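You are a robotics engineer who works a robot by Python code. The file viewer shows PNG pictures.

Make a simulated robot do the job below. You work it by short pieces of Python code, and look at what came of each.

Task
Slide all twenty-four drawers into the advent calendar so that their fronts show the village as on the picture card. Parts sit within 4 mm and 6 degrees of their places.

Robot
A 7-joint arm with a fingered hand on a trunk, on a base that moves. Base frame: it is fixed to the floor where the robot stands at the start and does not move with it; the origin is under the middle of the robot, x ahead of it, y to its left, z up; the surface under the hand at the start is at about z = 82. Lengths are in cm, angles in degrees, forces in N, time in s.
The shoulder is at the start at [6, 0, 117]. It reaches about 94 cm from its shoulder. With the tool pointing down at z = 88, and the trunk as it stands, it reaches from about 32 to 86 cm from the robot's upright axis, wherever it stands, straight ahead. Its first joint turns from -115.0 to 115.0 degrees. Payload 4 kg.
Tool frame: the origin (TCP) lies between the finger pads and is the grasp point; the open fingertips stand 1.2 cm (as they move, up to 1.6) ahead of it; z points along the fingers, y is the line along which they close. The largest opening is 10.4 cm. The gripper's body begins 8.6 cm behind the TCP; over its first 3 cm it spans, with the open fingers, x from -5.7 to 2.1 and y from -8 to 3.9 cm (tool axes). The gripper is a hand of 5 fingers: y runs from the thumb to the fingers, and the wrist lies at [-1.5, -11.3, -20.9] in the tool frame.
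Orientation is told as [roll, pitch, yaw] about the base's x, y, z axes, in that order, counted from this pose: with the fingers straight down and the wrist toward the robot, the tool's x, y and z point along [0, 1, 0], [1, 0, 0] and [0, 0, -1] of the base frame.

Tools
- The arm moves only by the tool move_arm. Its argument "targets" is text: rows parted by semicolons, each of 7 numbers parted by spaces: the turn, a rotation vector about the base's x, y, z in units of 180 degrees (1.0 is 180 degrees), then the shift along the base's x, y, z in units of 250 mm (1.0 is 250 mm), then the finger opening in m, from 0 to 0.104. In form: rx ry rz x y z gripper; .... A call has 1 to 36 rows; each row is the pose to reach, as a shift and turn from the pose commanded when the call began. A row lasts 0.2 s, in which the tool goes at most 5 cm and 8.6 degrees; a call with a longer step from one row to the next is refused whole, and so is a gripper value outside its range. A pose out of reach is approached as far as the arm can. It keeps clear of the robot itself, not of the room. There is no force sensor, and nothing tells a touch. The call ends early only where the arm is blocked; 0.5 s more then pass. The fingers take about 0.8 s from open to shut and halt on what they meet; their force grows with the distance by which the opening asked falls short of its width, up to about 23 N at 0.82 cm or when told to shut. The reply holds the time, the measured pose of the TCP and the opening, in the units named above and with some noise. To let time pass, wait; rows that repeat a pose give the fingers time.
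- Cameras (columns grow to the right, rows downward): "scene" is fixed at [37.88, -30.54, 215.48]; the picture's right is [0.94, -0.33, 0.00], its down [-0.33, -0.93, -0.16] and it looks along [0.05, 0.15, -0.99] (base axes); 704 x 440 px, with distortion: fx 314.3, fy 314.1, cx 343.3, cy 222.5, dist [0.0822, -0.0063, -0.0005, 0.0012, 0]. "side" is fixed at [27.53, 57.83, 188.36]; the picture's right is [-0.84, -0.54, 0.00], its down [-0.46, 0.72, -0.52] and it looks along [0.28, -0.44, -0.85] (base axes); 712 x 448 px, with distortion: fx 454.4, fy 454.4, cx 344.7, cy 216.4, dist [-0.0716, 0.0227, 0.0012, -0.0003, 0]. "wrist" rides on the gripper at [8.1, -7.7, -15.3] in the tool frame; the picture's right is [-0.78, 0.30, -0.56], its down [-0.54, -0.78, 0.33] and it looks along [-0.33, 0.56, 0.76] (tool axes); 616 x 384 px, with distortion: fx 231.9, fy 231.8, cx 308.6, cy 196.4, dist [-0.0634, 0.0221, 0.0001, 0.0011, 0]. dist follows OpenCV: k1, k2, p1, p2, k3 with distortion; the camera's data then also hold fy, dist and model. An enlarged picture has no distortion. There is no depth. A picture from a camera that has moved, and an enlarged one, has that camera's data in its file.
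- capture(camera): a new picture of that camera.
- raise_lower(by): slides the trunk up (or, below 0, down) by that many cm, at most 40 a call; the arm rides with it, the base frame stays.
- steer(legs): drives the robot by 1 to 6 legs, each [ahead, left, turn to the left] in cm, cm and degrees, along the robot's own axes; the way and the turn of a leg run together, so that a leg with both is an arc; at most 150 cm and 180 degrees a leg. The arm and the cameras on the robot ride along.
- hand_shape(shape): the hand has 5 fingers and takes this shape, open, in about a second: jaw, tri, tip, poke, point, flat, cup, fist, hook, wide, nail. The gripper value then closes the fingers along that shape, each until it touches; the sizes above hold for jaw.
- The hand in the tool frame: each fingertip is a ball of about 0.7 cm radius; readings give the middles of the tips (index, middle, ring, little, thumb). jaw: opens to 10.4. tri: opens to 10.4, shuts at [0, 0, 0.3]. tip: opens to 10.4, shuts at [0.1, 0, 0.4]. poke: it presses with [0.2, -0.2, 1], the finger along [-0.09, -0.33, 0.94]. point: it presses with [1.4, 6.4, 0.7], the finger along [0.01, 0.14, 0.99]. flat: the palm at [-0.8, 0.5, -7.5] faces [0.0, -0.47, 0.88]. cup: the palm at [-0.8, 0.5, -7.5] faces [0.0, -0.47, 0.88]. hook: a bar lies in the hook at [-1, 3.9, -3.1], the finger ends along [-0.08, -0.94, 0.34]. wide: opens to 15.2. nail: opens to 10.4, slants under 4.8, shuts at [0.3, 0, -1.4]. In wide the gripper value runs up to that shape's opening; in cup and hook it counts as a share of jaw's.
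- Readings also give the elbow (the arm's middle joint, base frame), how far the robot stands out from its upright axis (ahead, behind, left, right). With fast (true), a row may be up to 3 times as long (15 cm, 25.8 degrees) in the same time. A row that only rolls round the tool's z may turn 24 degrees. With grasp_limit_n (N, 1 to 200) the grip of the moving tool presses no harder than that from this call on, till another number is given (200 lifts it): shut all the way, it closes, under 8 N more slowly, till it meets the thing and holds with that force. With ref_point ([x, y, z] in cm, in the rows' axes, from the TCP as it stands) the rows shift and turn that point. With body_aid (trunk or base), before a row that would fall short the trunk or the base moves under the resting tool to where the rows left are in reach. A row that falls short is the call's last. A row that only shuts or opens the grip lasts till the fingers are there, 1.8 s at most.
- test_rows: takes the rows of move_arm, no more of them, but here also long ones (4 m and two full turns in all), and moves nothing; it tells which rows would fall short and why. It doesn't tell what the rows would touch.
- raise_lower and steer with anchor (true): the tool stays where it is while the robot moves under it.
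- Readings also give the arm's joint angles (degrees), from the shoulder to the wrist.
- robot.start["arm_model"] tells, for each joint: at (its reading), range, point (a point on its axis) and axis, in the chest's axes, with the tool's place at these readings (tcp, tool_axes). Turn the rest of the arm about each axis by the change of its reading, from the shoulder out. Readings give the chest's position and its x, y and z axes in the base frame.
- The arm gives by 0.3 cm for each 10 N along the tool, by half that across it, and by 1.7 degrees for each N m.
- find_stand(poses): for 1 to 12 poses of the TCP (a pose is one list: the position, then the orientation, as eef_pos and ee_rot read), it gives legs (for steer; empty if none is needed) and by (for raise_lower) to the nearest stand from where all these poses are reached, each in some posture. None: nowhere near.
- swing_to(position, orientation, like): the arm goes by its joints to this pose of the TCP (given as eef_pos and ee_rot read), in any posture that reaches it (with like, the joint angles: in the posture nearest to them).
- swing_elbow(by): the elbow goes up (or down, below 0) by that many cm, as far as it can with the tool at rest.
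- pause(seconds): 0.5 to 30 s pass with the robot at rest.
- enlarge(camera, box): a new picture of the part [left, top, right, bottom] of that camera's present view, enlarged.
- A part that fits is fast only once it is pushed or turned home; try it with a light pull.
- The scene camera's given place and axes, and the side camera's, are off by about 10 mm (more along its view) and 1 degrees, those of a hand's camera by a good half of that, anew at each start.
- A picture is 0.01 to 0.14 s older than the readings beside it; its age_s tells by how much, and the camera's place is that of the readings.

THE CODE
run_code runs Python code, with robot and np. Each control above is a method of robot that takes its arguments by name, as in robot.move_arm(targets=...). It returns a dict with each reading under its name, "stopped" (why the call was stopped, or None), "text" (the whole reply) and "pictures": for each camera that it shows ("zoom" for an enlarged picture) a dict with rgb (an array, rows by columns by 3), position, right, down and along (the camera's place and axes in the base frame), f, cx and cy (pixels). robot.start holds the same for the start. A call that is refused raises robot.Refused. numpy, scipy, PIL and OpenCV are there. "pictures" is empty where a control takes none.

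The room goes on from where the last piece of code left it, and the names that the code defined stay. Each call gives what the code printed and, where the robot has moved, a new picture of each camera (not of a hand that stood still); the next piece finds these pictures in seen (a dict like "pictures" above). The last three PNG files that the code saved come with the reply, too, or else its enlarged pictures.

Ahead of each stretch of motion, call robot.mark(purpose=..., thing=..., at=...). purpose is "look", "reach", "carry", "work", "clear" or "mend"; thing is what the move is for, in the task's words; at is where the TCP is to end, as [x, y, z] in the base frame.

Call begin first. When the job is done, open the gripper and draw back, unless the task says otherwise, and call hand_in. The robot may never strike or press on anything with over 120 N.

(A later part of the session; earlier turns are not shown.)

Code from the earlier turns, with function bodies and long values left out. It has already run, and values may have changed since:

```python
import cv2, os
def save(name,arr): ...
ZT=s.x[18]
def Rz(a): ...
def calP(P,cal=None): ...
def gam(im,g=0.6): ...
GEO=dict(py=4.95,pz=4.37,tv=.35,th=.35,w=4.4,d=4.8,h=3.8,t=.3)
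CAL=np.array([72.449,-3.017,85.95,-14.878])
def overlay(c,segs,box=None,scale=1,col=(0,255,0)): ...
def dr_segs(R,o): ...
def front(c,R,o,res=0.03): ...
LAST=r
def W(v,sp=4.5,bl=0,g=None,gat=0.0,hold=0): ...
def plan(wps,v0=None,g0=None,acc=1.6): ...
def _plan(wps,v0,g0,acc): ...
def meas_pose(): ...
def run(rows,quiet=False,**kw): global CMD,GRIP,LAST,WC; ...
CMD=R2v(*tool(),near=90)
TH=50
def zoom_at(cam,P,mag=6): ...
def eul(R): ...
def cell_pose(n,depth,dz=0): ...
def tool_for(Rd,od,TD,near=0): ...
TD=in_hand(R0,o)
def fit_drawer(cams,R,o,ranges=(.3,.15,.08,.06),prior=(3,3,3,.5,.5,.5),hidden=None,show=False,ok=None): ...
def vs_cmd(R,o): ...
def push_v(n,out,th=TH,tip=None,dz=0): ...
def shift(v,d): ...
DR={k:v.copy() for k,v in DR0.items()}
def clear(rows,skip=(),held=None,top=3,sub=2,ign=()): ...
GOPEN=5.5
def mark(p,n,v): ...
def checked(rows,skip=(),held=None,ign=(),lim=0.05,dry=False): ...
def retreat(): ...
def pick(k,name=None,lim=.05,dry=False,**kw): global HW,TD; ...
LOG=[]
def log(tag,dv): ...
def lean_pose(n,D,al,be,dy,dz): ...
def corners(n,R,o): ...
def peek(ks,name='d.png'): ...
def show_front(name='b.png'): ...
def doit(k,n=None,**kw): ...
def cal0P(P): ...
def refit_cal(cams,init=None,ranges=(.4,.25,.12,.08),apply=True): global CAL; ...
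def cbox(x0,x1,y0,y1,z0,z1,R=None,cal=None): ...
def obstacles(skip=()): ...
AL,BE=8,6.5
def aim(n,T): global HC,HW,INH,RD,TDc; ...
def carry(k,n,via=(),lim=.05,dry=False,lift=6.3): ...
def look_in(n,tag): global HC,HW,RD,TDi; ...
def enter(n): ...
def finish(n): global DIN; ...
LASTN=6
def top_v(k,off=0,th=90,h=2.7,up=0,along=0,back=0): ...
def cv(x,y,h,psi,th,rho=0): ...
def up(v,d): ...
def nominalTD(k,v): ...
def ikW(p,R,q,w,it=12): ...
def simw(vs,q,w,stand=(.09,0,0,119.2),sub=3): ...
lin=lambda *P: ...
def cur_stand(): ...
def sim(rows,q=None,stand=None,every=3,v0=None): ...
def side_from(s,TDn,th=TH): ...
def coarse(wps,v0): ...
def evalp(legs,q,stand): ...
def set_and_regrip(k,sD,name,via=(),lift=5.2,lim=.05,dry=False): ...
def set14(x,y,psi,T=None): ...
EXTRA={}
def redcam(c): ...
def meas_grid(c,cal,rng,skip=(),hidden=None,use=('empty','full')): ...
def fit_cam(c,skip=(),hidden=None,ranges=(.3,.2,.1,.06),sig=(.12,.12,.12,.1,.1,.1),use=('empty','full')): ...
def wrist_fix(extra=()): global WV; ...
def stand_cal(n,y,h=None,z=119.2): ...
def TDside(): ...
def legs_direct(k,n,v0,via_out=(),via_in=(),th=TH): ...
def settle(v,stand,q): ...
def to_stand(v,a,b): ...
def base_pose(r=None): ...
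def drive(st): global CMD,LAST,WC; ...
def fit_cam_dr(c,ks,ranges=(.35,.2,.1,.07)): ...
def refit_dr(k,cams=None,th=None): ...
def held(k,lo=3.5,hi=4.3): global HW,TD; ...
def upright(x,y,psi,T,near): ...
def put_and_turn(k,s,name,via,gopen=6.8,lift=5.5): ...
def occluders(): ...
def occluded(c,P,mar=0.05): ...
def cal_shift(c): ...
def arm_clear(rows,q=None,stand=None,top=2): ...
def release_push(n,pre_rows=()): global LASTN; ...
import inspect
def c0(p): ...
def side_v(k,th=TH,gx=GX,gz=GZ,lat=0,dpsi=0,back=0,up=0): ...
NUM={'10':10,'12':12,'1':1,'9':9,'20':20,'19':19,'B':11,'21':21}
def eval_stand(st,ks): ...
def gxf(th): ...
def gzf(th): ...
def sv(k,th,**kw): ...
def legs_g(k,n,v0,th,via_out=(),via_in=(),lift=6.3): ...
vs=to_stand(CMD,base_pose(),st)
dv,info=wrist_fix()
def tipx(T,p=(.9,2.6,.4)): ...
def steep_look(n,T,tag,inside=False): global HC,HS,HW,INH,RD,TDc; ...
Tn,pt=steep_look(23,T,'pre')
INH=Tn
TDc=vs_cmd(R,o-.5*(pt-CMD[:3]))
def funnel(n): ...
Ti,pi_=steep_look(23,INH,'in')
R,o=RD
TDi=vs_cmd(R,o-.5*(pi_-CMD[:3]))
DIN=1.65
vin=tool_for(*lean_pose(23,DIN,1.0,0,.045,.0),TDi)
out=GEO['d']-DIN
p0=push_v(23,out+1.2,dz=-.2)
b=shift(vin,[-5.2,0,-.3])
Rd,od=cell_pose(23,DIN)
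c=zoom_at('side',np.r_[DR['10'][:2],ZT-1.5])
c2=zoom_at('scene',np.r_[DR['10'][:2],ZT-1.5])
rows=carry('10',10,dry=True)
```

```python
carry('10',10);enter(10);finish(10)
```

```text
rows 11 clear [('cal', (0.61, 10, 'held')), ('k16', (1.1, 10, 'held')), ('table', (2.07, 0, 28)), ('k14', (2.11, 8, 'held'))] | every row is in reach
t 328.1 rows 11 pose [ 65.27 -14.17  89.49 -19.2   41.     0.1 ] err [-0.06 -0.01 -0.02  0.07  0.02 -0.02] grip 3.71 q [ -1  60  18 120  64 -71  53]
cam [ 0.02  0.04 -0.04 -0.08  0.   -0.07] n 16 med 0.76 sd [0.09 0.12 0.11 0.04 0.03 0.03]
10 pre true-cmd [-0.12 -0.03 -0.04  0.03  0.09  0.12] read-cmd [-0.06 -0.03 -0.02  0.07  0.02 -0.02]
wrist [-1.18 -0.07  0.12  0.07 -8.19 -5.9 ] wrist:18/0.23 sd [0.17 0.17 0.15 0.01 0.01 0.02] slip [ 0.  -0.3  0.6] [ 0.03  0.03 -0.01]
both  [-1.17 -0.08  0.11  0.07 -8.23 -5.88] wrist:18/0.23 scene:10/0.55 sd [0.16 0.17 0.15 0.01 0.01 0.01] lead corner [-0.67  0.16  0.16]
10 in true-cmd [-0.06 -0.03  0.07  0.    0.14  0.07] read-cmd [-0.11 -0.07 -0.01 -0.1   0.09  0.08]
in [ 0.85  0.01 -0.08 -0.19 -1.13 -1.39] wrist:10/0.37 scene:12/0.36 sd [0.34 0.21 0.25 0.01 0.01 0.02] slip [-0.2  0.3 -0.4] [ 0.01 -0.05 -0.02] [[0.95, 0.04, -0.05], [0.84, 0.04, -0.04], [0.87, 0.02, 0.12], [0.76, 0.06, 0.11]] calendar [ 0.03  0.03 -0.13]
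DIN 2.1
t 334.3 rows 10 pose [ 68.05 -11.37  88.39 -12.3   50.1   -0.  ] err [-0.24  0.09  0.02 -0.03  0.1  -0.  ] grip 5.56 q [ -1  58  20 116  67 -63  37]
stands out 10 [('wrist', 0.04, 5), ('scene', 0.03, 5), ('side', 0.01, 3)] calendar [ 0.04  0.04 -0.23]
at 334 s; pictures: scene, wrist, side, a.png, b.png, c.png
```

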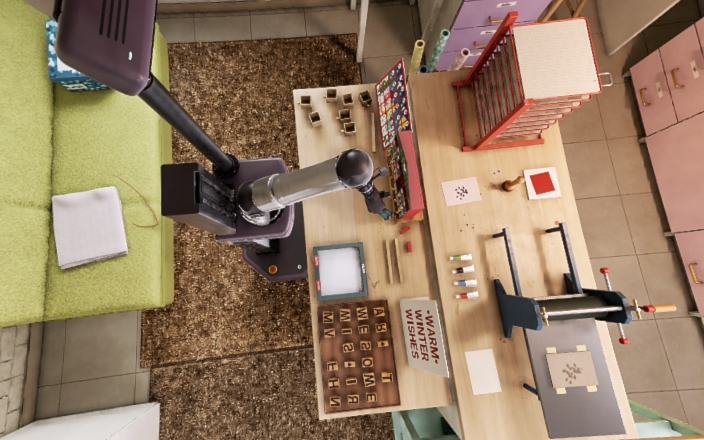

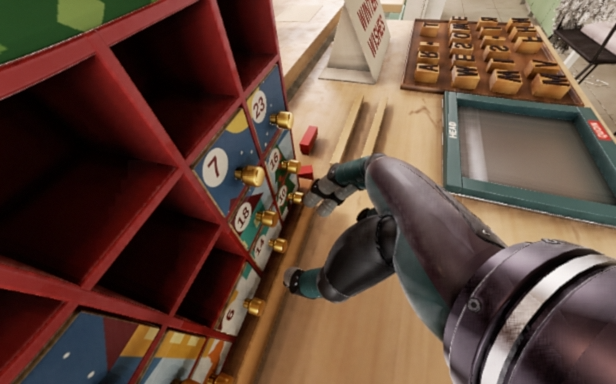

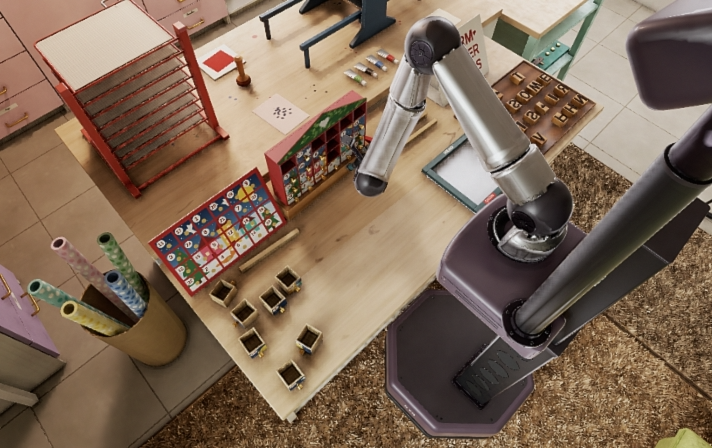

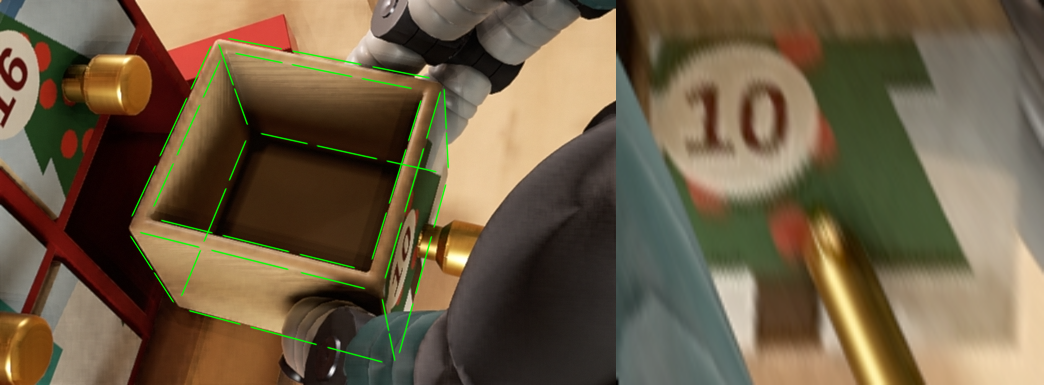

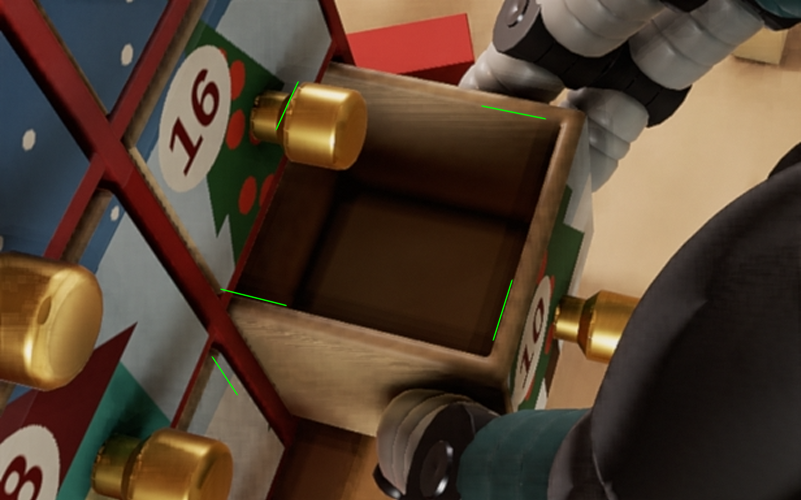

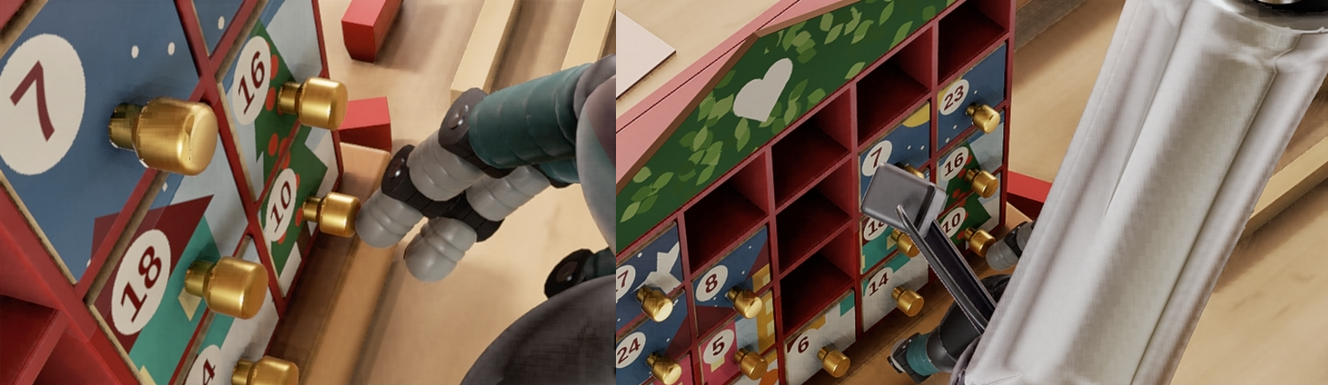

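```python
order=[('20',50),('9',50),('19',50),('21',58),('B',60),('1',45),('12',50)]
for st_ in((15,12),(14,15),(12,18),(15,18),(12,15)):
    st=stand_cal(*st_);v0=to_stand(shift(CMD,[-7,0,4]),cur_stand(),st);q=settle(v0,st,np.array(LAST['joint angles'],float));res=[]
    for k,th in order:
        r=evalp(legs_g(k,NUM[k],v0,th),q,st);q=r[4][2];v0=push_v(NUM[k],0);res.append((k,round(r[0]),round(r[1],1),round(r[2]),round(r[3]),int(q[5])))
    print(st_,[tuple(map(lambda x:x if isinstance(x,str) else float(x),r)) for r in res])
```

```text
(15, 12) [('20', 353.0, 0.0, 10.0, 10.0, -48.0), ('9', 397.0, 0.0, 13.0, 13.0, -34.0), ('19', 414.0, 0.0, 13.0, 10.0, -38.0), ('21', 299.0, 0.0, 15.0, 16.0, -46.0), ('B', 394.0, 0.0, 5.0, 15.0, -60.0), ('1', 252.0, 0.0, 15.0, 9.0, -46.0), ('12', 241.0, 0.0, 18.0, 8.0, -43.0)]
(14, 15) [('20', 347.0, 0.0, 10.0, 10.0, -43.0), ('9', 396.0, 0.0, 13.0, 13.0, -30.0), ('19', 412.0, 0.0, 13.0, 10.0, -33.0), ('21', 314.0, 0.0, 17.0, 18.0, -41.0), ('B', 391.0, 0.0, 4.0, 16.0, -54.0), ('1', 253.0, 0.0, 15.0, 9.0, -40.0), ('12', 243.0, 0.0, 17.0, 7.0, -39.0)]
(12, 18) [('20', 337.0, 0.0, 10.0, 11.0, -39.0), ('9', 393.0, 0.0, 14.0, 12.0, -25.0), ('19', 408.0, 0.0, 15.0, 10.0, -29.0), ('21', 340.0, 0.0, 21.0, 20.0, -37.0), ('B', 391.0, 0.0, 3.0, 17.0, -49.0), ('1', 250.0, 0.0, 17.0, 9.0, -34.0), ('12', 241.0, 0.0, 18.0, 7.0, -34.0)]
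(15, 18) [('20', 352.0, 0.0, 6.0, 10.0, -39.0), ('9', 402.0, 0.0, 13.0, 13.0, -26.0), ('19', 423.0, 0.0, 10.0, 8.0, -29.0), ('21', 321.0, 0.0, 16.0, 17.0, -39.0), ('B', 386.0, 0.0, 3.0, 17.0, -51.0), ('1', 263.0, 0.0, 13.0, 8.0, -36.0), ('12', 252.0, 0.0, 13.0, 7.0, -37.0)]
(12, 15) [('20', 337.0, 0.0, 13.0, 11.0, -43.0), ('9', 390.0, 0.0, 14.0, 12.0, -29.0), ('19', 402.0, 0.0, 16.0, 11.0, -33.0), ('21', 321.0, 0.0, 20.0, 18.0, -40.0), ('B', 396.0, 0.0, 5.0, 15.0, -54.0), ('1', 246.0, 0.0, 19.0, 9.0, -40.0), ('12', 236.0, 0.0, 20.0, 7.0, -37.0)]
at 334 s; pictures: none, as the robot has not moved
```

```python
vr=shift(CMD,[-9,0,4.5]);mark('clear',10,vr)
rows=plan([W(shift(CMD,[-3.5,0,.5]),sp=3,bl=2),W(vr,sp=4)]);checked(rows,ign=['k10']);run(rows)
st=stand_cal(13,13);vs=to_stand(CMD,base_pose(),st)
print(clear([(CMD,5.5)]+[(CMD+(vs-CMD)*t,5.5) for t in np.linspace(0,1,12)]))
mark('reach',20,vs);drive(st)
CMD[:3]=meas_pose()[:3];CMD[3]=meas_pose()[3]
refit_cal([zoom_at('scene',calP([0,7,12])),zoom_at('scene',calP([0,-7,12])),zoom_at('side',calP([0,-6,12])),zoom_at('side',calP([0,6,12]))],ranges=(.2,.12,.08),apply=False);print(CAL,cal_shift(zoom_at('scene',calP([0,0,10])))[0].round(2))
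dv,info=wrist_fix();print(dv.round(2),info);log('standL',dv)
```

```text
code16:44: RuntimeWarning: divide by zero encountered in divide
  T=np.r_[0,np.cumsum(ds/((sp[1:]+sp[:-1])/2))];N=int(np.ceil(T[-1]-.02)) or 1
Traceback (most recent call last):
  File "code108", line 2, in <module>
    rows=plan([W(shift(CMD,[-3.5,0,.5]),sp=3,bl=2),W(vr,sp=4)]);checked(rows,ign=['k10']);run(rows)
  File "code16", line 19, in plan
    out+=_plan(grp,v0,g0,acc);v0=grp[-1]['v'];g0=out[-1][1];grp=[]
         ~~~~~^^^^^^^^^^^^^^^
  File "code16", line 44, in _plan
    T=np.r_[0,np.cumsum(ds/((sp[1:]+sp[:-1])/2))];N=int(np.ceil(T[-1]-.02)) or 1
                                                    ~~~^^^^^^^^^^^^^^^^^^^^
OverflowError: cannot convert float infinity to integer
at 334 s; pictures: none, as the robot has not moved
```

```python
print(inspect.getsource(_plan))
rows=plan([W(shift(CMD,[-3.5,0,.5]),sp=3,bl=1.5),W(vr,sp=4)]);checked(rows,ign=['k10']);run(rows)
st=stand_cal(13,13);vs=to_stand(CMD,base_pose(),st)
print(clear([(CMD,5.5)]+[(CMD+(vs-CMD)*t,5.5) for t in np.linspace(0,1,12)]))
mark('reach',20,vs);drive(st)
CMD[:3]=meas_pose()[:3];CMD[3]=meas_pose()[3]
refit_cal([zoom_at('scene',calP([0,7,12])),zoom_at('scene',calP([0,-7,12])),zoom_at('side',calP([0,-6,12])),zoom_at('side',calP([0,6,12]))],ranges=(.2,.12,.08),apply=False);print(CAL,cal_shift(zoom_at('scene',calP([0,0,10])))[0].round(2))
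dv,info=wrist_fix();print(dv.round(2),info);log('standL',dv)
```

```text
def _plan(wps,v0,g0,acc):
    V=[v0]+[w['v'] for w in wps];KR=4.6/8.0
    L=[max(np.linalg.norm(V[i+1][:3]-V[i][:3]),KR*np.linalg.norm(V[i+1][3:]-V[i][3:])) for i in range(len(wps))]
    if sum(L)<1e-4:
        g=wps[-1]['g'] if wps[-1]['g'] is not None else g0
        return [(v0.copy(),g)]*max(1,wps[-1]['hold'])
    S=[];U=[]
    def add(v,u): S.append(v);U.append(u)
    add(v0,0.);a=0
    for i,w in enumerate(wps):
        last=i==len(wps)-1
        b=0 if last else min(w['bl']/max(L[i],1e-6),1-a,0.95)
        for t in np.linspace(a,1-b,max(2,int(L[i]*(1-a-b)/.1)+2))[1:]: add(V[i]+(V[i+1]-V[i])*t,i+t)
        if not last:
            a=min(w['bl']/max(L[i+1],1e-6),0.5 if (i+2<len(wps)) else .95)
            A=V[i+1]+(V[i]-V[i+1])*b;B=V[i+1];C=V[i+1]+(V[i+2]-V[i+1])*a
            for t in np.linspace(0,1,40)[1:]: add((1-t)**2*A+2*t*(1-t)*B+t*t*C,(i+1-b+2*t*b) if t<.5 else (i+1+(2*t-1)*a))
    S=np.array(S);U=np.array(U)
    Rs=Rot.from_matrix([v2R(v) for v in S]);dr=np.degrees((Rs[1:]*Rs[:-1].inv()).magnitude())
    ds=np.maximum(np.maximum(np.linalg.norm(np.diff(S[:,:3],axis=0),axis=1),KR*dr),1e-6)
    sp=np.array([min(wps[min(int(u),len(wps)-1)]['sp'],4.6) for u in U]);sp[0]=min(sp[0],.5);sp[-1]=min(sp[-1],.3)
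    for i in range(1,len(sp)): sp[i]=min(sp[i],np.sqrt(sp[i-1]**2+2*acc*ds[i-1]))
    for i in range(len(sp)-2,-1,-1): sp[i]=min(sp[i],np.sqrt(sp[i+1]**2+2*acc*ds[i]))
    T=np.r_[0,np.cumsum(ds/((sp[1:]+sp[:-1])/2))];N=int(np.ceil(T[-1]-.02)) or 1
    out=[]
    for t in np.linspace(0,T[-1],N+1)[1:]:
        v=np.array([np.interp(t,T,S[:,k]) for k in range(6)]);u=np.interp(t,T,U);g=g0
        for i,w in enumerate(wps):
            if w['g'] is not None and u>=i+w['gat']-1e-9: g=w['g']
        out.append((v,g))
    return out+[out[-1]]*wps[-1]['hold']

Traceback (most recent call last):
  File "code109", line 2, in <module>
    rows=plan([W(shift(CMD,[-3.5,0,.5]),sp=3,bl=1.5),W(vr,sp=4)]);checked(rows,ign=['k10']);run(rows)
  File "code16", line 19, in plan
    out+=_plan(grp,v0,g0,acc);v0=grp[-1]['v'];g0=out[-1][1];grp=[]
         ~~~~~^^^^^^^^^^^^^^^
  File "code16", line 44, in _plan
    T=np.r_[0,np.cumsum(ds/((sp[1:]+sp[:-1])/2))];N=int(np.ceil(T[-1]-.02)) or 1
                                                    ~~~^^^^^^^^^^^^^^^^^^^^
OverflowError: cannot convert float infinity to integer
at 334 s; pictures: none, as the robot has not moved
```

```python
rows=plan([W(shift(CMD,[-3.5,0,.5]),sp=3.,bl=2),W(vr,sp=4.)]);checked(rows,ign=['k10']);run(rows)
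st=stand_cal(13,13);vs=to_stand(CMD,base_pose(),st)
print(clear([(CMD,5.5)]+[(CMD+(vs-CMD)*t,5.5) for t in np.linspace(0,1,12)]))
mark('reach',20,vs);drive(st)
CMD[:3]=meas_pose()[:3];CMD[3]=meas_pose()[3]
refit_cal([zoom_at('scene',calP([0,7,12])),zoom_at('scene',calP([0,-7,12])),zoom_at('side',calP([0,-6,12])),zoom_at('side',calP([0,6,12]))],ranges=(.2,.12,.08),apply=False);print(CAL,cal_shift(zoom_at('scene',calP([0,0,10])))[0].round(2))
dv,info=wrist_fix();print(dv.round(2),info);log('standL',dv)
```

```text
rows 5 clear [('plinth', (1.34, 0, 16)), ('k14', (2.03, 0, 0)), ('cal', (2.23, 0, 16)), ('k6', (2.47, 0, 0))] | every row is in reach
t 335.8 rows 5 pose [ 59.54  -9.61  92.74 -12.2   50.1   -0.  ] err [ 0.04 -0.07 -0.13  0.07  0.1  -0.  ] grip 5.58 q [ -1  49  24 133  69 -68  46]
[('k16', (8.69, 1, 16)), ('k18', (8.96, 3, 16)), ('table', (9.35, 0, 29))]
leg [-2.2, 22.2, 0.2]
t: 337.9
eef_pos: [62.8, 12.24, 92.85]
ee_rot: [39.8, 0.0, -101.9]
gripper_width: 5.58
shape: tri
fingertips: [[0.87, 3.46, 0.39], [-0.84, 3.41, 0.44], [-2.5, -0.7, -5.57], [-3.63, -0.93, -6.28], [-0.02, -3.56, 0.3]]
joint angles: [-1.2, 48.7, 23.8, 132.9, 69.1, -68.1, 45.5]
elbow: [50.65, 15.69, 140.4]
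trunk travel left (down, up): [-75.1, 23.9]
robot x, y, heading: [19.14, 23.05, -14.6]
stands out: [47.0, 27.6, 27.6, 27.6]
chest position: [19.38, 23.14, 118.09]
chest axes: [[0.9692, -0.2462, -0.0014], [0.2462, 0.9692, -0.001], [0.0016, 0.0007, 1.0]]
err [ 0.23  0.31 -0.02  0.57  0.2   0.  ]
calendar [ 72.851  -3.471  86.929 -12.282] vs start [ 0.74 -0.03] 1.9 56 0.22
[ 72.849  -3.463  86.929 -12.275] [ 0.01  0.   -0.03]
[ 0.06  0.01 -0.07 -0.1  -0.14 -0.02] n 52 med 0.70 sd [0.06 0.07 0.08 0.05 0.03 0.03]
standL true-cmd [-0.11 -0.07 -0.09 -0.17  0.13 -0.04] read-cmd [0.  0.  0.  0.  0.2 0. ]
at 338 s; pictures: scene, wrist, side, 1192_zoom.png, 1193_zoom.png, 1194_zoom.png
```

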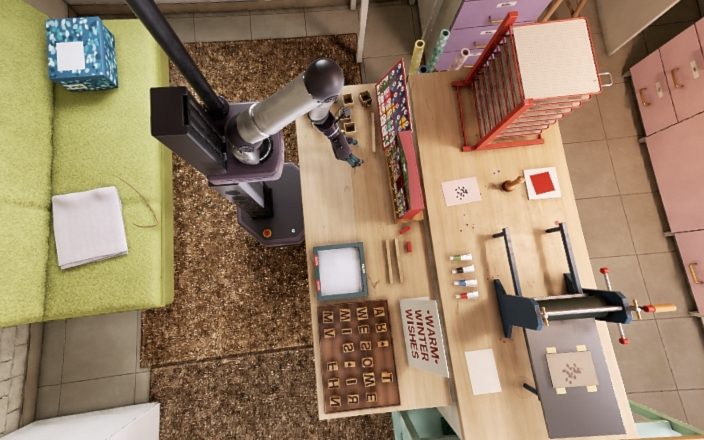

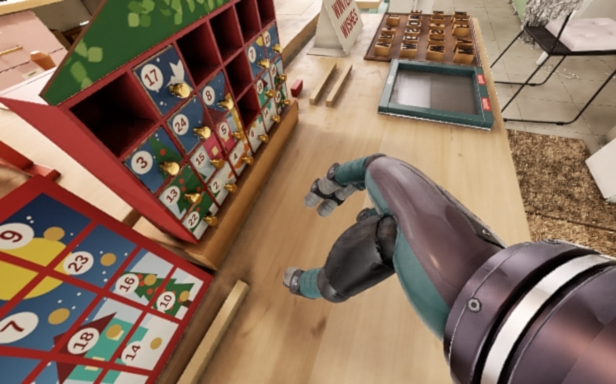

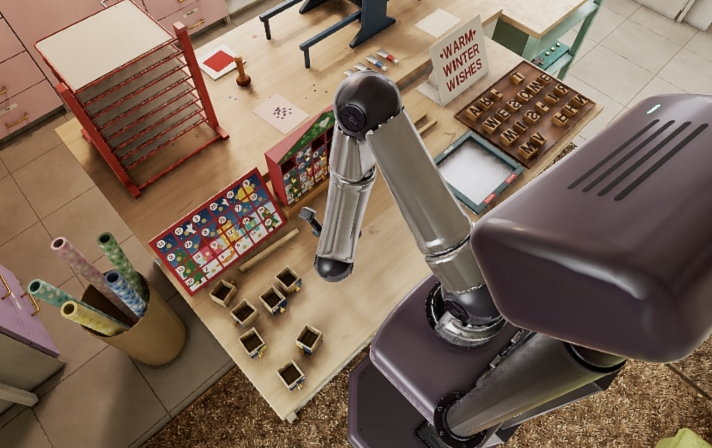

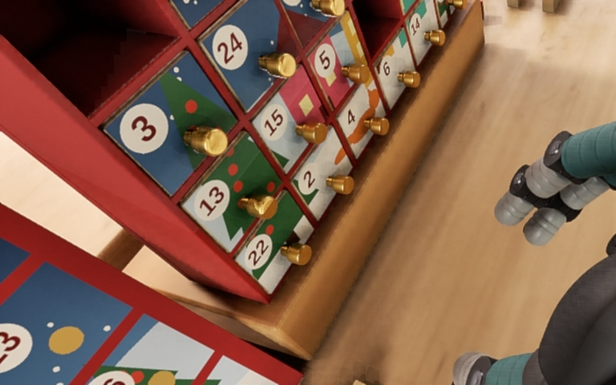

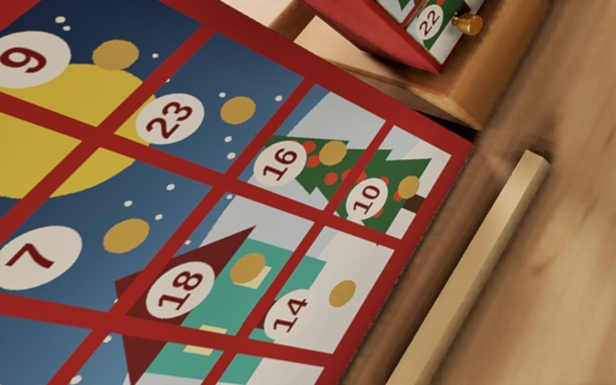

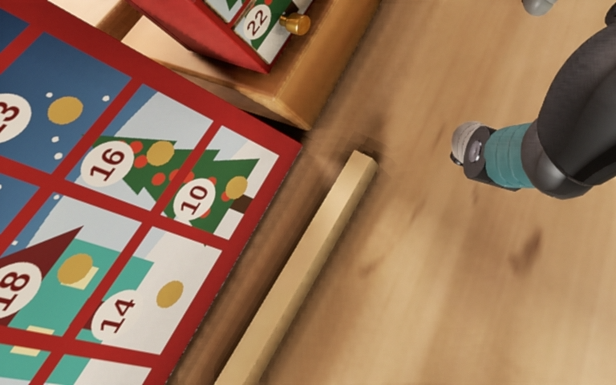

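```python
CMD[:3]+=Rz(CAL[3])@[-.1,-.03,0];CMD[3]-=.17
old=dict((k,v.copy()) for k,v in DR.items())
for k in DR:
    P=np.r_[DR[k][:2],ZT-1.5];R0,o0=Rz(DR[k][2]),np.r_[DR[k][:2],ZT]
    R,o,info=fit_drawer([(zoom_at('side',P),None),(zoom_at('scene',P),None)],R0,o0,ranges=(.3,.2,.1,.06),prior=(.3,.3,3,.5,.5,.1),hidden=occluded);print(k,eul(R0.T@R).round(1),((o-o0)@R0).round(2),info)
rows=pick('20',via=[],dry=True);q=sim(rows,every=3);print(arm_clear(rows))
save('a.png',gam(zoom_at('side',np.r_[DR['19'][:2],ZT]+[0,-6,0],3.2).rgb,.8))
```

```text
B [0.  0.1 0.1] [-0.   -0.01  0.05] side:17/0.10 scene:7/0.50 sd [0.32 0.19 0.23 0.02 0.01 0.06]
19 [-0.   0.2 -0.1] [0.   0.01 0.03] side:10/0.08 scene:0/0.00 sd [0.3  0.24 0.34 0.03 0.02 0.1 ]
20 [-0.   0.1  0. ] [ 0.    0.   -0.04] side:12/0.27 scene:0/0.00 sd [0.29 0.2  0.27 0.02 0.02 0.1 ]
9 [0.2 0.1 0.1] [0. 0. 0.] side:20/0.30 scene:0/0.00 sd [0.19 0.3  0.25 0.02 0.02 0.09]
1 [-0.  0.  0.] [-0.01 -0.01  0.03] side:22/0.25 scene:9/0.61 sd [0.17 0.2  0.2  0.01 0.01 0.02]
12 [-0.1 -0.1  0. ] [0.   0.   0.02] side:22/0.28 scene:17/0.22 sd [0.19 0.23 0.2  0.01 0.01 0.02]
21 [ 0.   0.1 -0. ] [-0.01  0.01  0.01] side:22/0.10 scene:20/0.35 sd [0.16 0.18 0.19 0.01 0.01 0.02]
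rows 13 clear [('table', (0.85, 12, 29)), ('9', (2.19, 12, 18)), ('9kn', (2.26, 12, 16)), ('12', (6.26, 1, 0))] | every row is in reach
    0 [ 62.  13.  93. -12.  50.   0.] [ -3.  49.  25. 133.  72. -70.  46.] 0.0
    3 [ 57.  24.  93. -14.  50.   0.] [-19.  55.  36. 131.  90. -81.  54.] 0.0
    6 [ 52.  36.  92. -16.  50.   0.] [-36.  62.  45. 119. 107. -91.  61.] 0.0
    9 [ 48.  46.  90. -18.  50.   0.] [-51.  71.  47. 103. 115. -97.  63.] 0.0
    12 [ 49.  46.  85. -18.  50.   0.] [-51.  77.  43.  99. 110. -94.  63.] 0.0
    13 [ 49.  46.  84. -18.  50.   0.] [-51.  78.  43.  98. 109. -94.  63.] 0.0
[('table', (16.1, 13)), ('gable', (25.5, 0))]
at 338 s; pictures: scene, wrist, side, a.png
```

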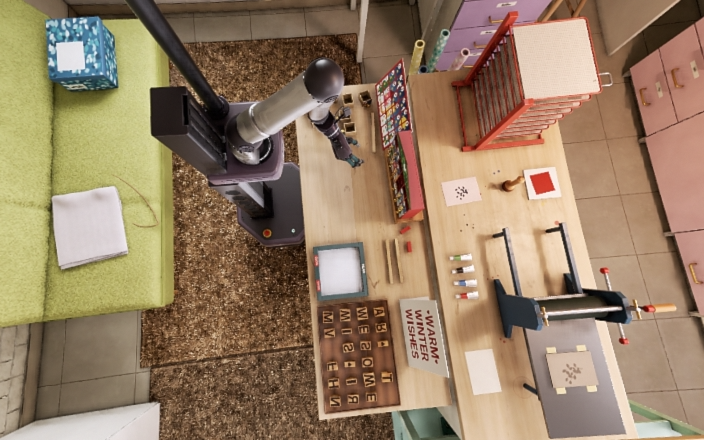

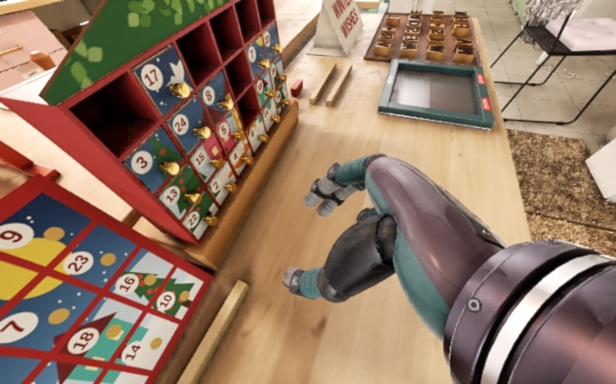

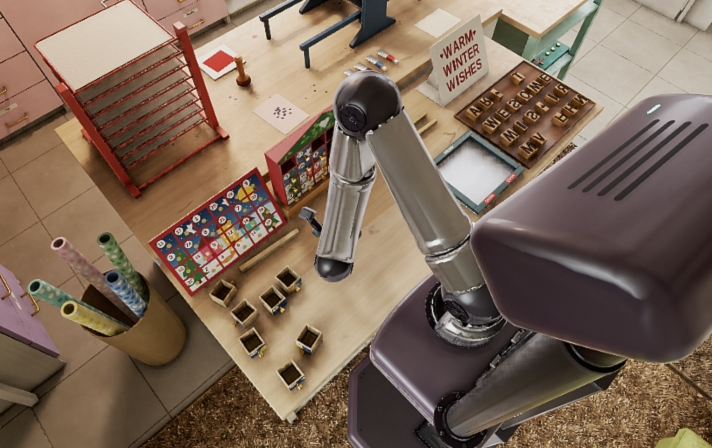

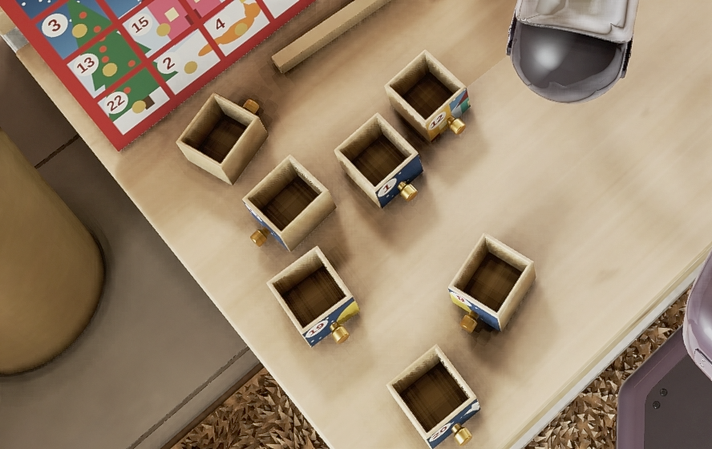

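```python
def pick2(k,name=None,via=None,th=TH,g=GOPEN,lim=.05,pre=(.8,3.6),dry=False):
    "as pick, with one hand-camera picture just above the drawer"
    f=(90-th)/40;G=lambda b,u:sv(k,th,back=b*f,up=u)
    via=retreat() if via is None else via
    r1=plan(via+[W(G(2.2,7.5),bl=3.5,g=g),W(G(*pre),sp=2.8)]);r2=plan([W(G(0,0),sp=1.6)],r1[-1][0],g)
    checked(r1[1:]+r2,[k],lim=lim,dry=dry,ign=['k%d'%LASTN]);sim(r1+r2,every=0);print(arm_clear(r1+r2))
    if dry: return
    mark('reach',name or k,r2[-1][0]);run(r1)
    R0,o0=Rz(DR[k][2]),np.r_[DR[k][:2],ZT];c=zoom_at('wrist',o0-[0,0,1.5],4)
    R,o,info=fit_drawer([(c,None)],R0,o0,ranges=(.4,.2,.1,.06),prior=(.3,.3,3,.5,.5,.15),hidden=occluded);print('pre',eul(R0.T@R).round(1),((o-o0)@R0).round(2),info)
    if np.linalg.norm(o-o0)>.6 or int(info.split(':')[1].split('/')[0])<8: save('a.png',overlay(c,dr_segs(R,o)));raise RuntimeError('drawer not as expected')
    DR[k]=np.r_[o[:2],DR[k][2]+eul(R0.T@R)[2]]
    e=(meas_pose()-CMD)[:3];gv=G(0,0);gv[:3]-=.5*e
    run(plan([W(gv,sp=1.6)])+[(gv,0.)],grasp_limit_n=10);held(k);show_front();print('index %.2f middle %.2f'%(tipx(TD),tipx(TD,(-.9,2.6,.4))))
pick2('20',via=[])
rows=carry('20',20,dry=True);sim(rows,every=0);print(arm_clear(rows))
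```

```text
rows 14 clear [('table', (0.85, 13, 29)), ('9', (2.19, 13, 18)), ('9kn', (2.26, 13, 16)), ('12', (6.22, 1, 0))] | every row is in reach
    end [-51.  78.  43.  98. 109. -94.  63.] max err 0.0 max step 7.0 margin [ 61.  67.  99.  19.  49.  18. 109.]
[('table', (16.1, 14)), ('gable', (25.4, 0))]
t 340.7 rows 12 pose [ 48.2   45.85  87.72 -17.7   49.9   -0.  ] err [-0.16 -0.24 -0.24  0.17 -0.1  -0.  ] grip 5.58 q [-51  73  44 102 113 -95  64]
pre [ 0.   0.1 -0. ] [-0.02  0.15 -0.1 ] wrist:17/0.41 sd [0.18 0.18 0.23 0.01 0.02 0.03]
t 342.9 rows 4 pose [ 49.19  45.95  84.46 -17.8   49.9   -0.  ] err [-0.05 -0.16 -0.02  0.08 -0.1  -0.  ] grip 3.89 q [-52  77  42  99 110 -92  63]
held [-0.4  0.1 -1.5] [-0.13  0.1   0.01] TD [ 1.87 -0.17 -0.06] wrist:18/0.31 sd [0.17 0.17 0.18 0.01 0.01 0.02] [[0.92, 2.51, 0.34], [-0.85, 2.53, 0.37]] [0.01, -2.93, 0.26]
index 2.03 middle 0.66
rows 18 clear [('cal', (0.61, 17, 'held')), ('gable', (1.2, 17, 'held')), ('table', (2.18, 0, 28)), ('9kn', (2.71, 0, 'held'))] | every row is in reach
    end [ 19.  34.  16. 126.  57. -50.  35.] max err 0.0 max step 7.0 margin [ 60.  49. 101.  12.  50.  19. 110.]
[('gable2', (16.7, 17)), ('table', (17.3, 0))]
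at 343 s; pictures: scene, wrist, side, a.png, b.png
```

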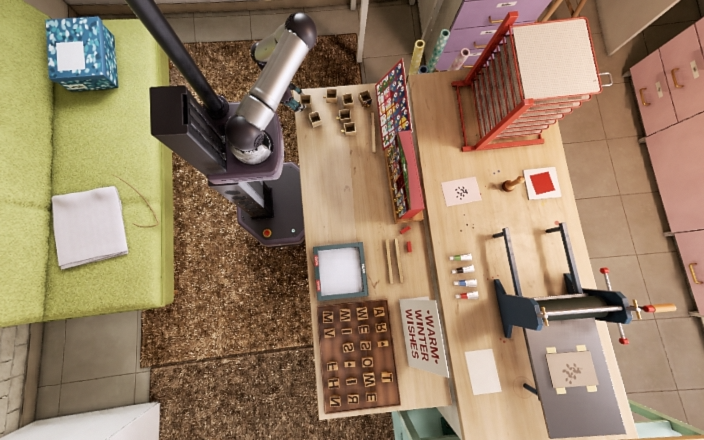

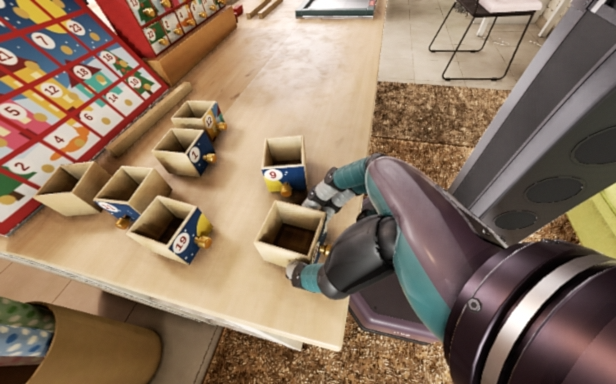

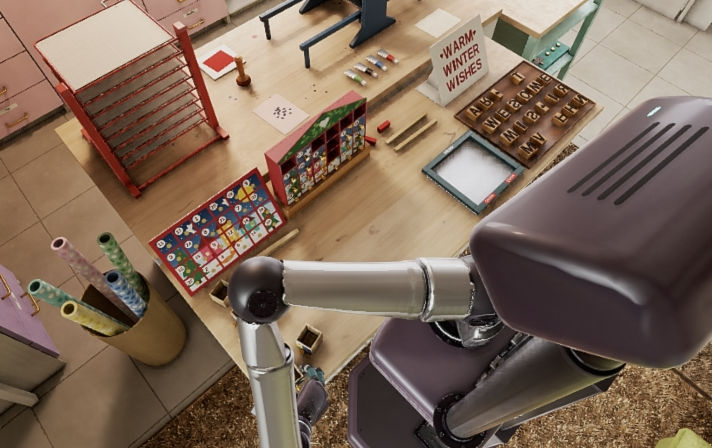

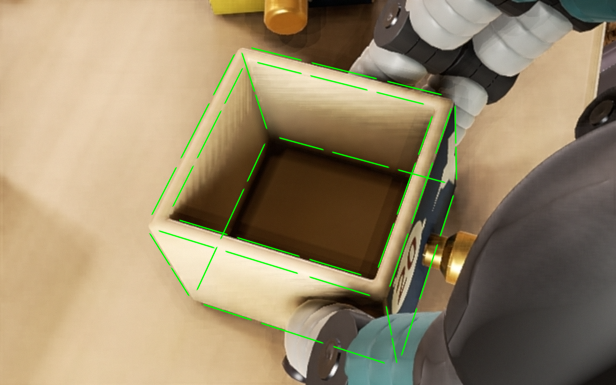

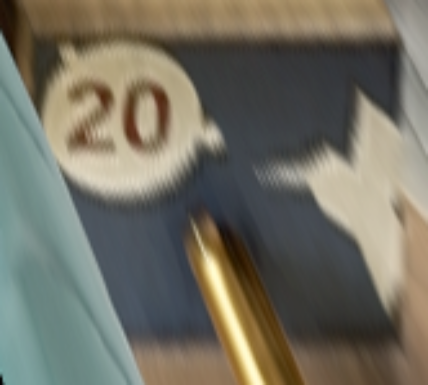

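```python
for k in('9','19','B','21','1','12'):
    R0,o0=Rz(DR[k][2]),np.r_[DR[k][:2],ZT];c=zoom_at('wrist',o0-[0,0,1.5],5)
    R,o,info=fit_drawer([(c,None)],R0,o0,ranges=(.3,.2,.1,.06),prior=(.3,.3,3,.5,.5,.1),hidden=occluded);print(k,eul(R0.T@R).round(1),(o-o0).round(2),info)
    if k=='B': imB=np.hstack([gam(c.rgb,.8),cv2.resize(gam(front(c,R,o),.8),(428,c.rgb.shape[0]))])
carry('20',20);enter(20);finish(20);save('d.png',imB)
```

```text
9 [-0.2 -0.1 -0.2] [-0.07  0.06  0.  ] wrist:16/0.24 sd [0.14 0.24 0.23 0.01 0.03 0.03]
19 [-0.1 -0.1 -0.1] [-0.05  0.08 -0.01] wrist:22/0.19 sd [0.11 0.12 0.12 0.02 0.01 0.02]
B [0.1 0.  0. ] [-0.04  0.06 -0.01] wrist:21/0.24 sd [0.13 0.13 0.23 0.03 0.02 0.02]
21 [ 0.   0.1 -0.2] [-0.04  0.06 -0.01] wrist:20/0.31 sd [0.12 0.12 0.26 0.04 0.02 0.02]
1 [-0.2 -0.   0.1] [-0.04  0.05 -0.  ] wrist:22/0.31 sd [0.14 0.13 0.23 0.02 0.03 0.02]
12 [-0.  -0.   0.2] [-0.06  0.08  0.03] wrist:19/0.17 sd [0.15 0.14 0.33 0.03 0.05 0.03]
rows 18 clear [('cal', (0.61, 17, 'held')), ('gable', (1.2, 17, 'held')), ('table', (2.18, 0, 28)), ('9kn', (2.71, 0, 'held'))] | every row is in reach
t 347.0 rows 18 pose [ 67.42  -4.73 102.5  -17.    41.9    0.2 ] err [-0.1  -0.05  0.    0.09  0.36  0.11] grip 3.65 q [ 21  33  18 126  57 -50  34]
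cam [-0.    0.02 -0.06  0.01  0.07  0.05] n 18 med 0.25 sd [0.1  0.09 0.08 0.04 0.05 0.04]
20 pre true-cmd [-0.   -0.05 -0.09  0.05  0.35  0.1 ] read-cmd [-0.09 -0.07  0.    0.09  0.36  0.11]
wrist [-1.08 -0.15  0.02  0.46 -7.51 -6.35] wrist:17/0.20 sd [0.17 0.16 0.15 0.01 0.01 0.02] slip [0.4 0.1 0.1] [ 0.03 -0.02 -0.03]
both  [-1.08 -0.15  0.01  0.44 -7.53 -6.3 ] wrist:18/0.23 scene:13/0.25 sd [0.17 0.16 0.15 0.01 0.01 0.01] lead corner [-0.59  0.22  0.07]
20 in true-cmd [-0.05 -0.03 -0.22  0.05  0.03  0.04] read-cmd [-0.06 -0.06 -0.21  0.02  0.02 -0.01]
in [ 0.82  0.06 -0.02  0.23 -5.56 -0.97] wrist:7/0.05 scene:7/0.29 sd [0.43 0.99 0.3  0.01 0.01 0.03] slip [ 0.3 -3.7  0. ] [-0.11 -0.03  0.1 ] [[1.04, -0.03, 0.03], [0.97, 0.11, 0.01], [0.67, -0.02, 0.06], [0.6, 0.1, 0.07]] calendar [ 0.01  0.02 -0.04]
DIN 1.82
t 354.7 rows 11 pose [ 70.24  -1.95 101.29 -12.2   50.1    0.2 ] err [-0.14 -0.1  -0.1   0.07  0.1   0.2 ] grip 5.59 q [ 17  34  18 121  68 -45  17]
stands out 20 [('wrist', 0.04, 5), ('scene', 0.11, 5), ('side', -0.04, 4)] calendar [ 0.01  0.01 -0.05]
at 355 s; pictures: scene, wrist, side, b.png, c.png, d.png
```

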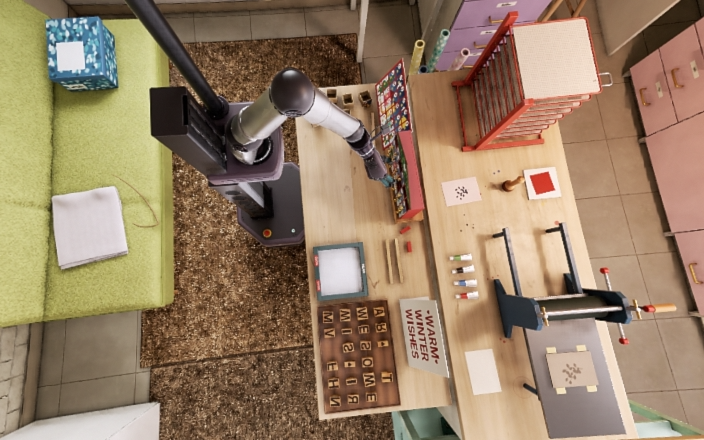

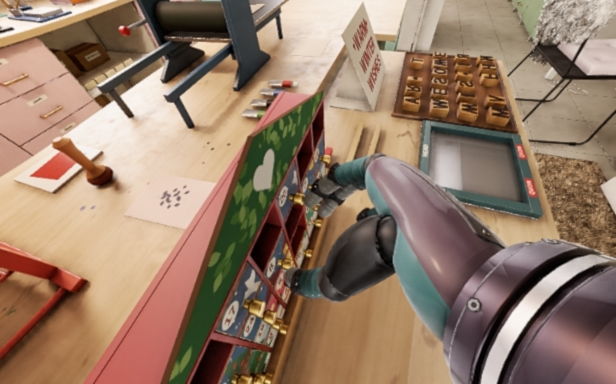

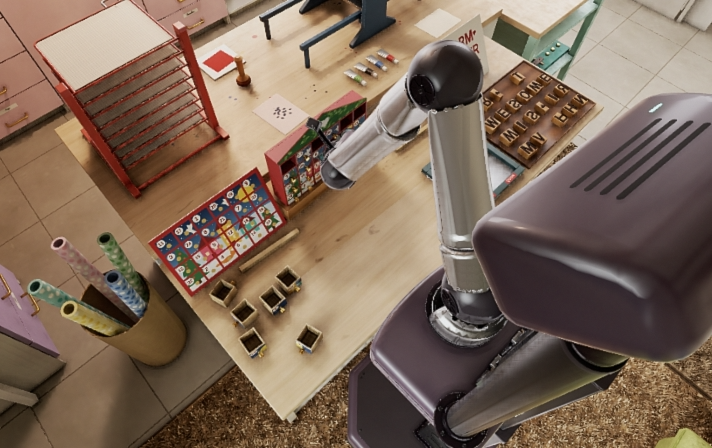

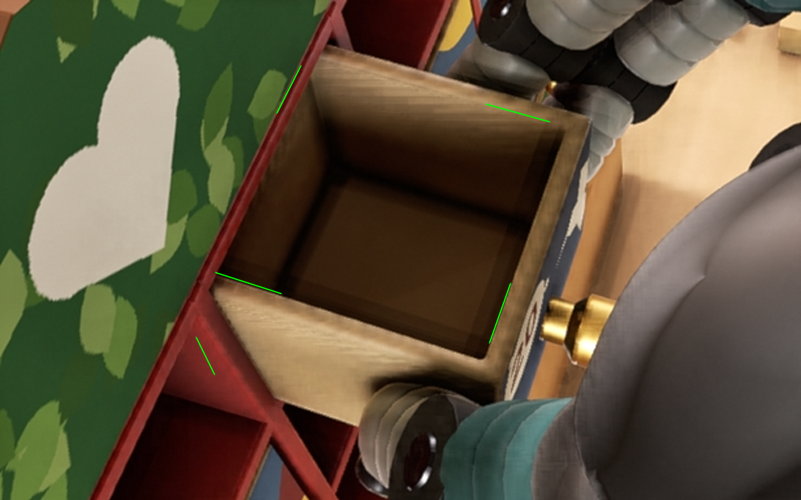

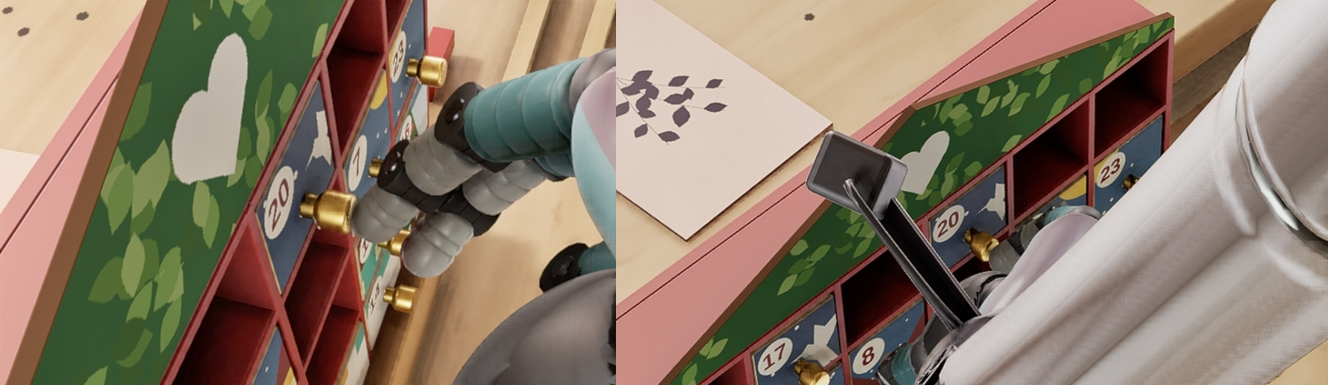

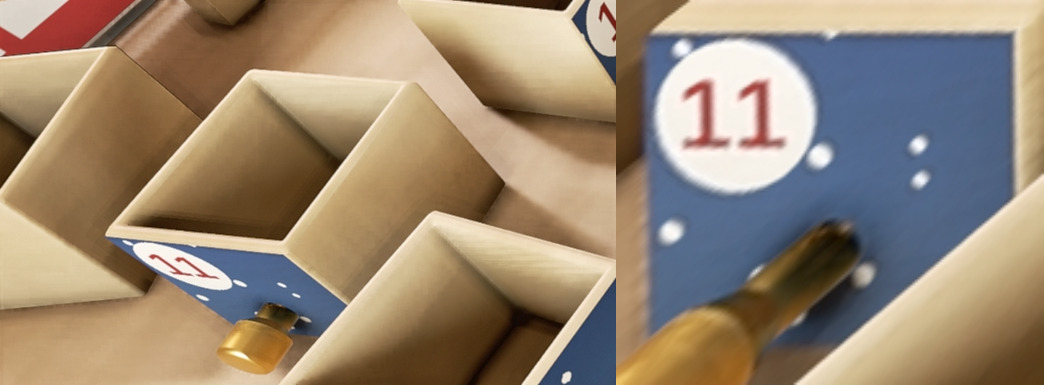

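```python
for k in DR: DR[k][:2]+=[-.05,.065]
rows=pick('9',dry=True);q=sim(rows,every=0);print(arm_clear(rows))
pick('9');show_front();print('index %.2f middle %.2f'%(tipx(TD),tipx(TD,(-.9,2.6,.4))))
rows=carry('9',9,dry=True);sim(rows,every=3);print(arm_clear(rows))
```

```text
rows 16 clear [('table', (0.85, 15, 29)), ('19', (3.47, 15, 6)), ('k17', (4.56, 0, 0)), ('cal', (5.0, 0, 16))] | every row is in reach
    end [-31.  76.  34.  83. 149. -87.  76.] max err 0.0 max step 12.0 margin [ 81.  49. 110.  23.  12.  22.  95.]
[('table', (13.2, 16)), ('gable2', (15.4, 0))]
rows 16 clear [('table', (0.85, 15, 29)), ('19', (3.47, 15, 6)), ('k17', (4.56, 0, 0)), ('cal', (5.0, 0, 16))] | every row is in reach
t 360.5 rows 18 pose [ 51.52  37.79  84.18 -88.3   50.    -0.1 ] err [-0.06 -0.21 -0.18  0.15  0.   -0.1 ] grip 3.83 q [-29  77  36  84 146 -87  77]
held [0.  0.4 1.1] [0.09 0.12 0.18] TD [ 2.07 -0.15 -0.42] wrist:18/0.38 sd [0.18 0.24 0.18 0.01 0.01 0.02] [[0.91, 2.53, 0.37], [-0.81, 2.63, 0.37]] [0.02, -2.84, 0.3]
index 2.00 middle 0.63
rows 18 clear [('cal', (0.61, 17, 'held')), ('gable', (1.2, 17, 'held')), ('table', (2.07, 0, 28)), ('k23', (2.75, 17, 'held'))] | every row is in reach
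    0 [ 52.  38.  86. -88.  50.   0.] [-29.  76.  37.  84. 147. -88.  77.] 0.0
    3 [ 52.  34.  91. -84.  49.  -0.] [-25.  67.  38.  92. 146. -91.  74.] 0.0
    6 [ 55.  22.  94. -67.  47.  -0.] [-15.  56.  35. 109. 130. -88.  62.] 0.0
    9 [ 58.  10.  97. -50.  45.  -0.] [ -3.  45.  28. 124. 107. -78.  50.] 0.0
    12 [ 60.  -3. 100. -34.  43.  -0.] [ 13.  36.  17. 131.  75. -62.  41.] 0.0
    15 [ 63. -13. 102. -20.  41.  -0.] [ 28.  34.  10. 125.  44. -44.  40.] 0.0
    17 [ 66. -14. 102. -20.  41.  -0.] [ 28.  36.   9. 120.  45. -42.  37.] 0.0
[('table', (14.4, 0)), ('gable2', (15.9, 17))]
at 361 s; pictures: scene, wrist, side, a.png, b.png
```

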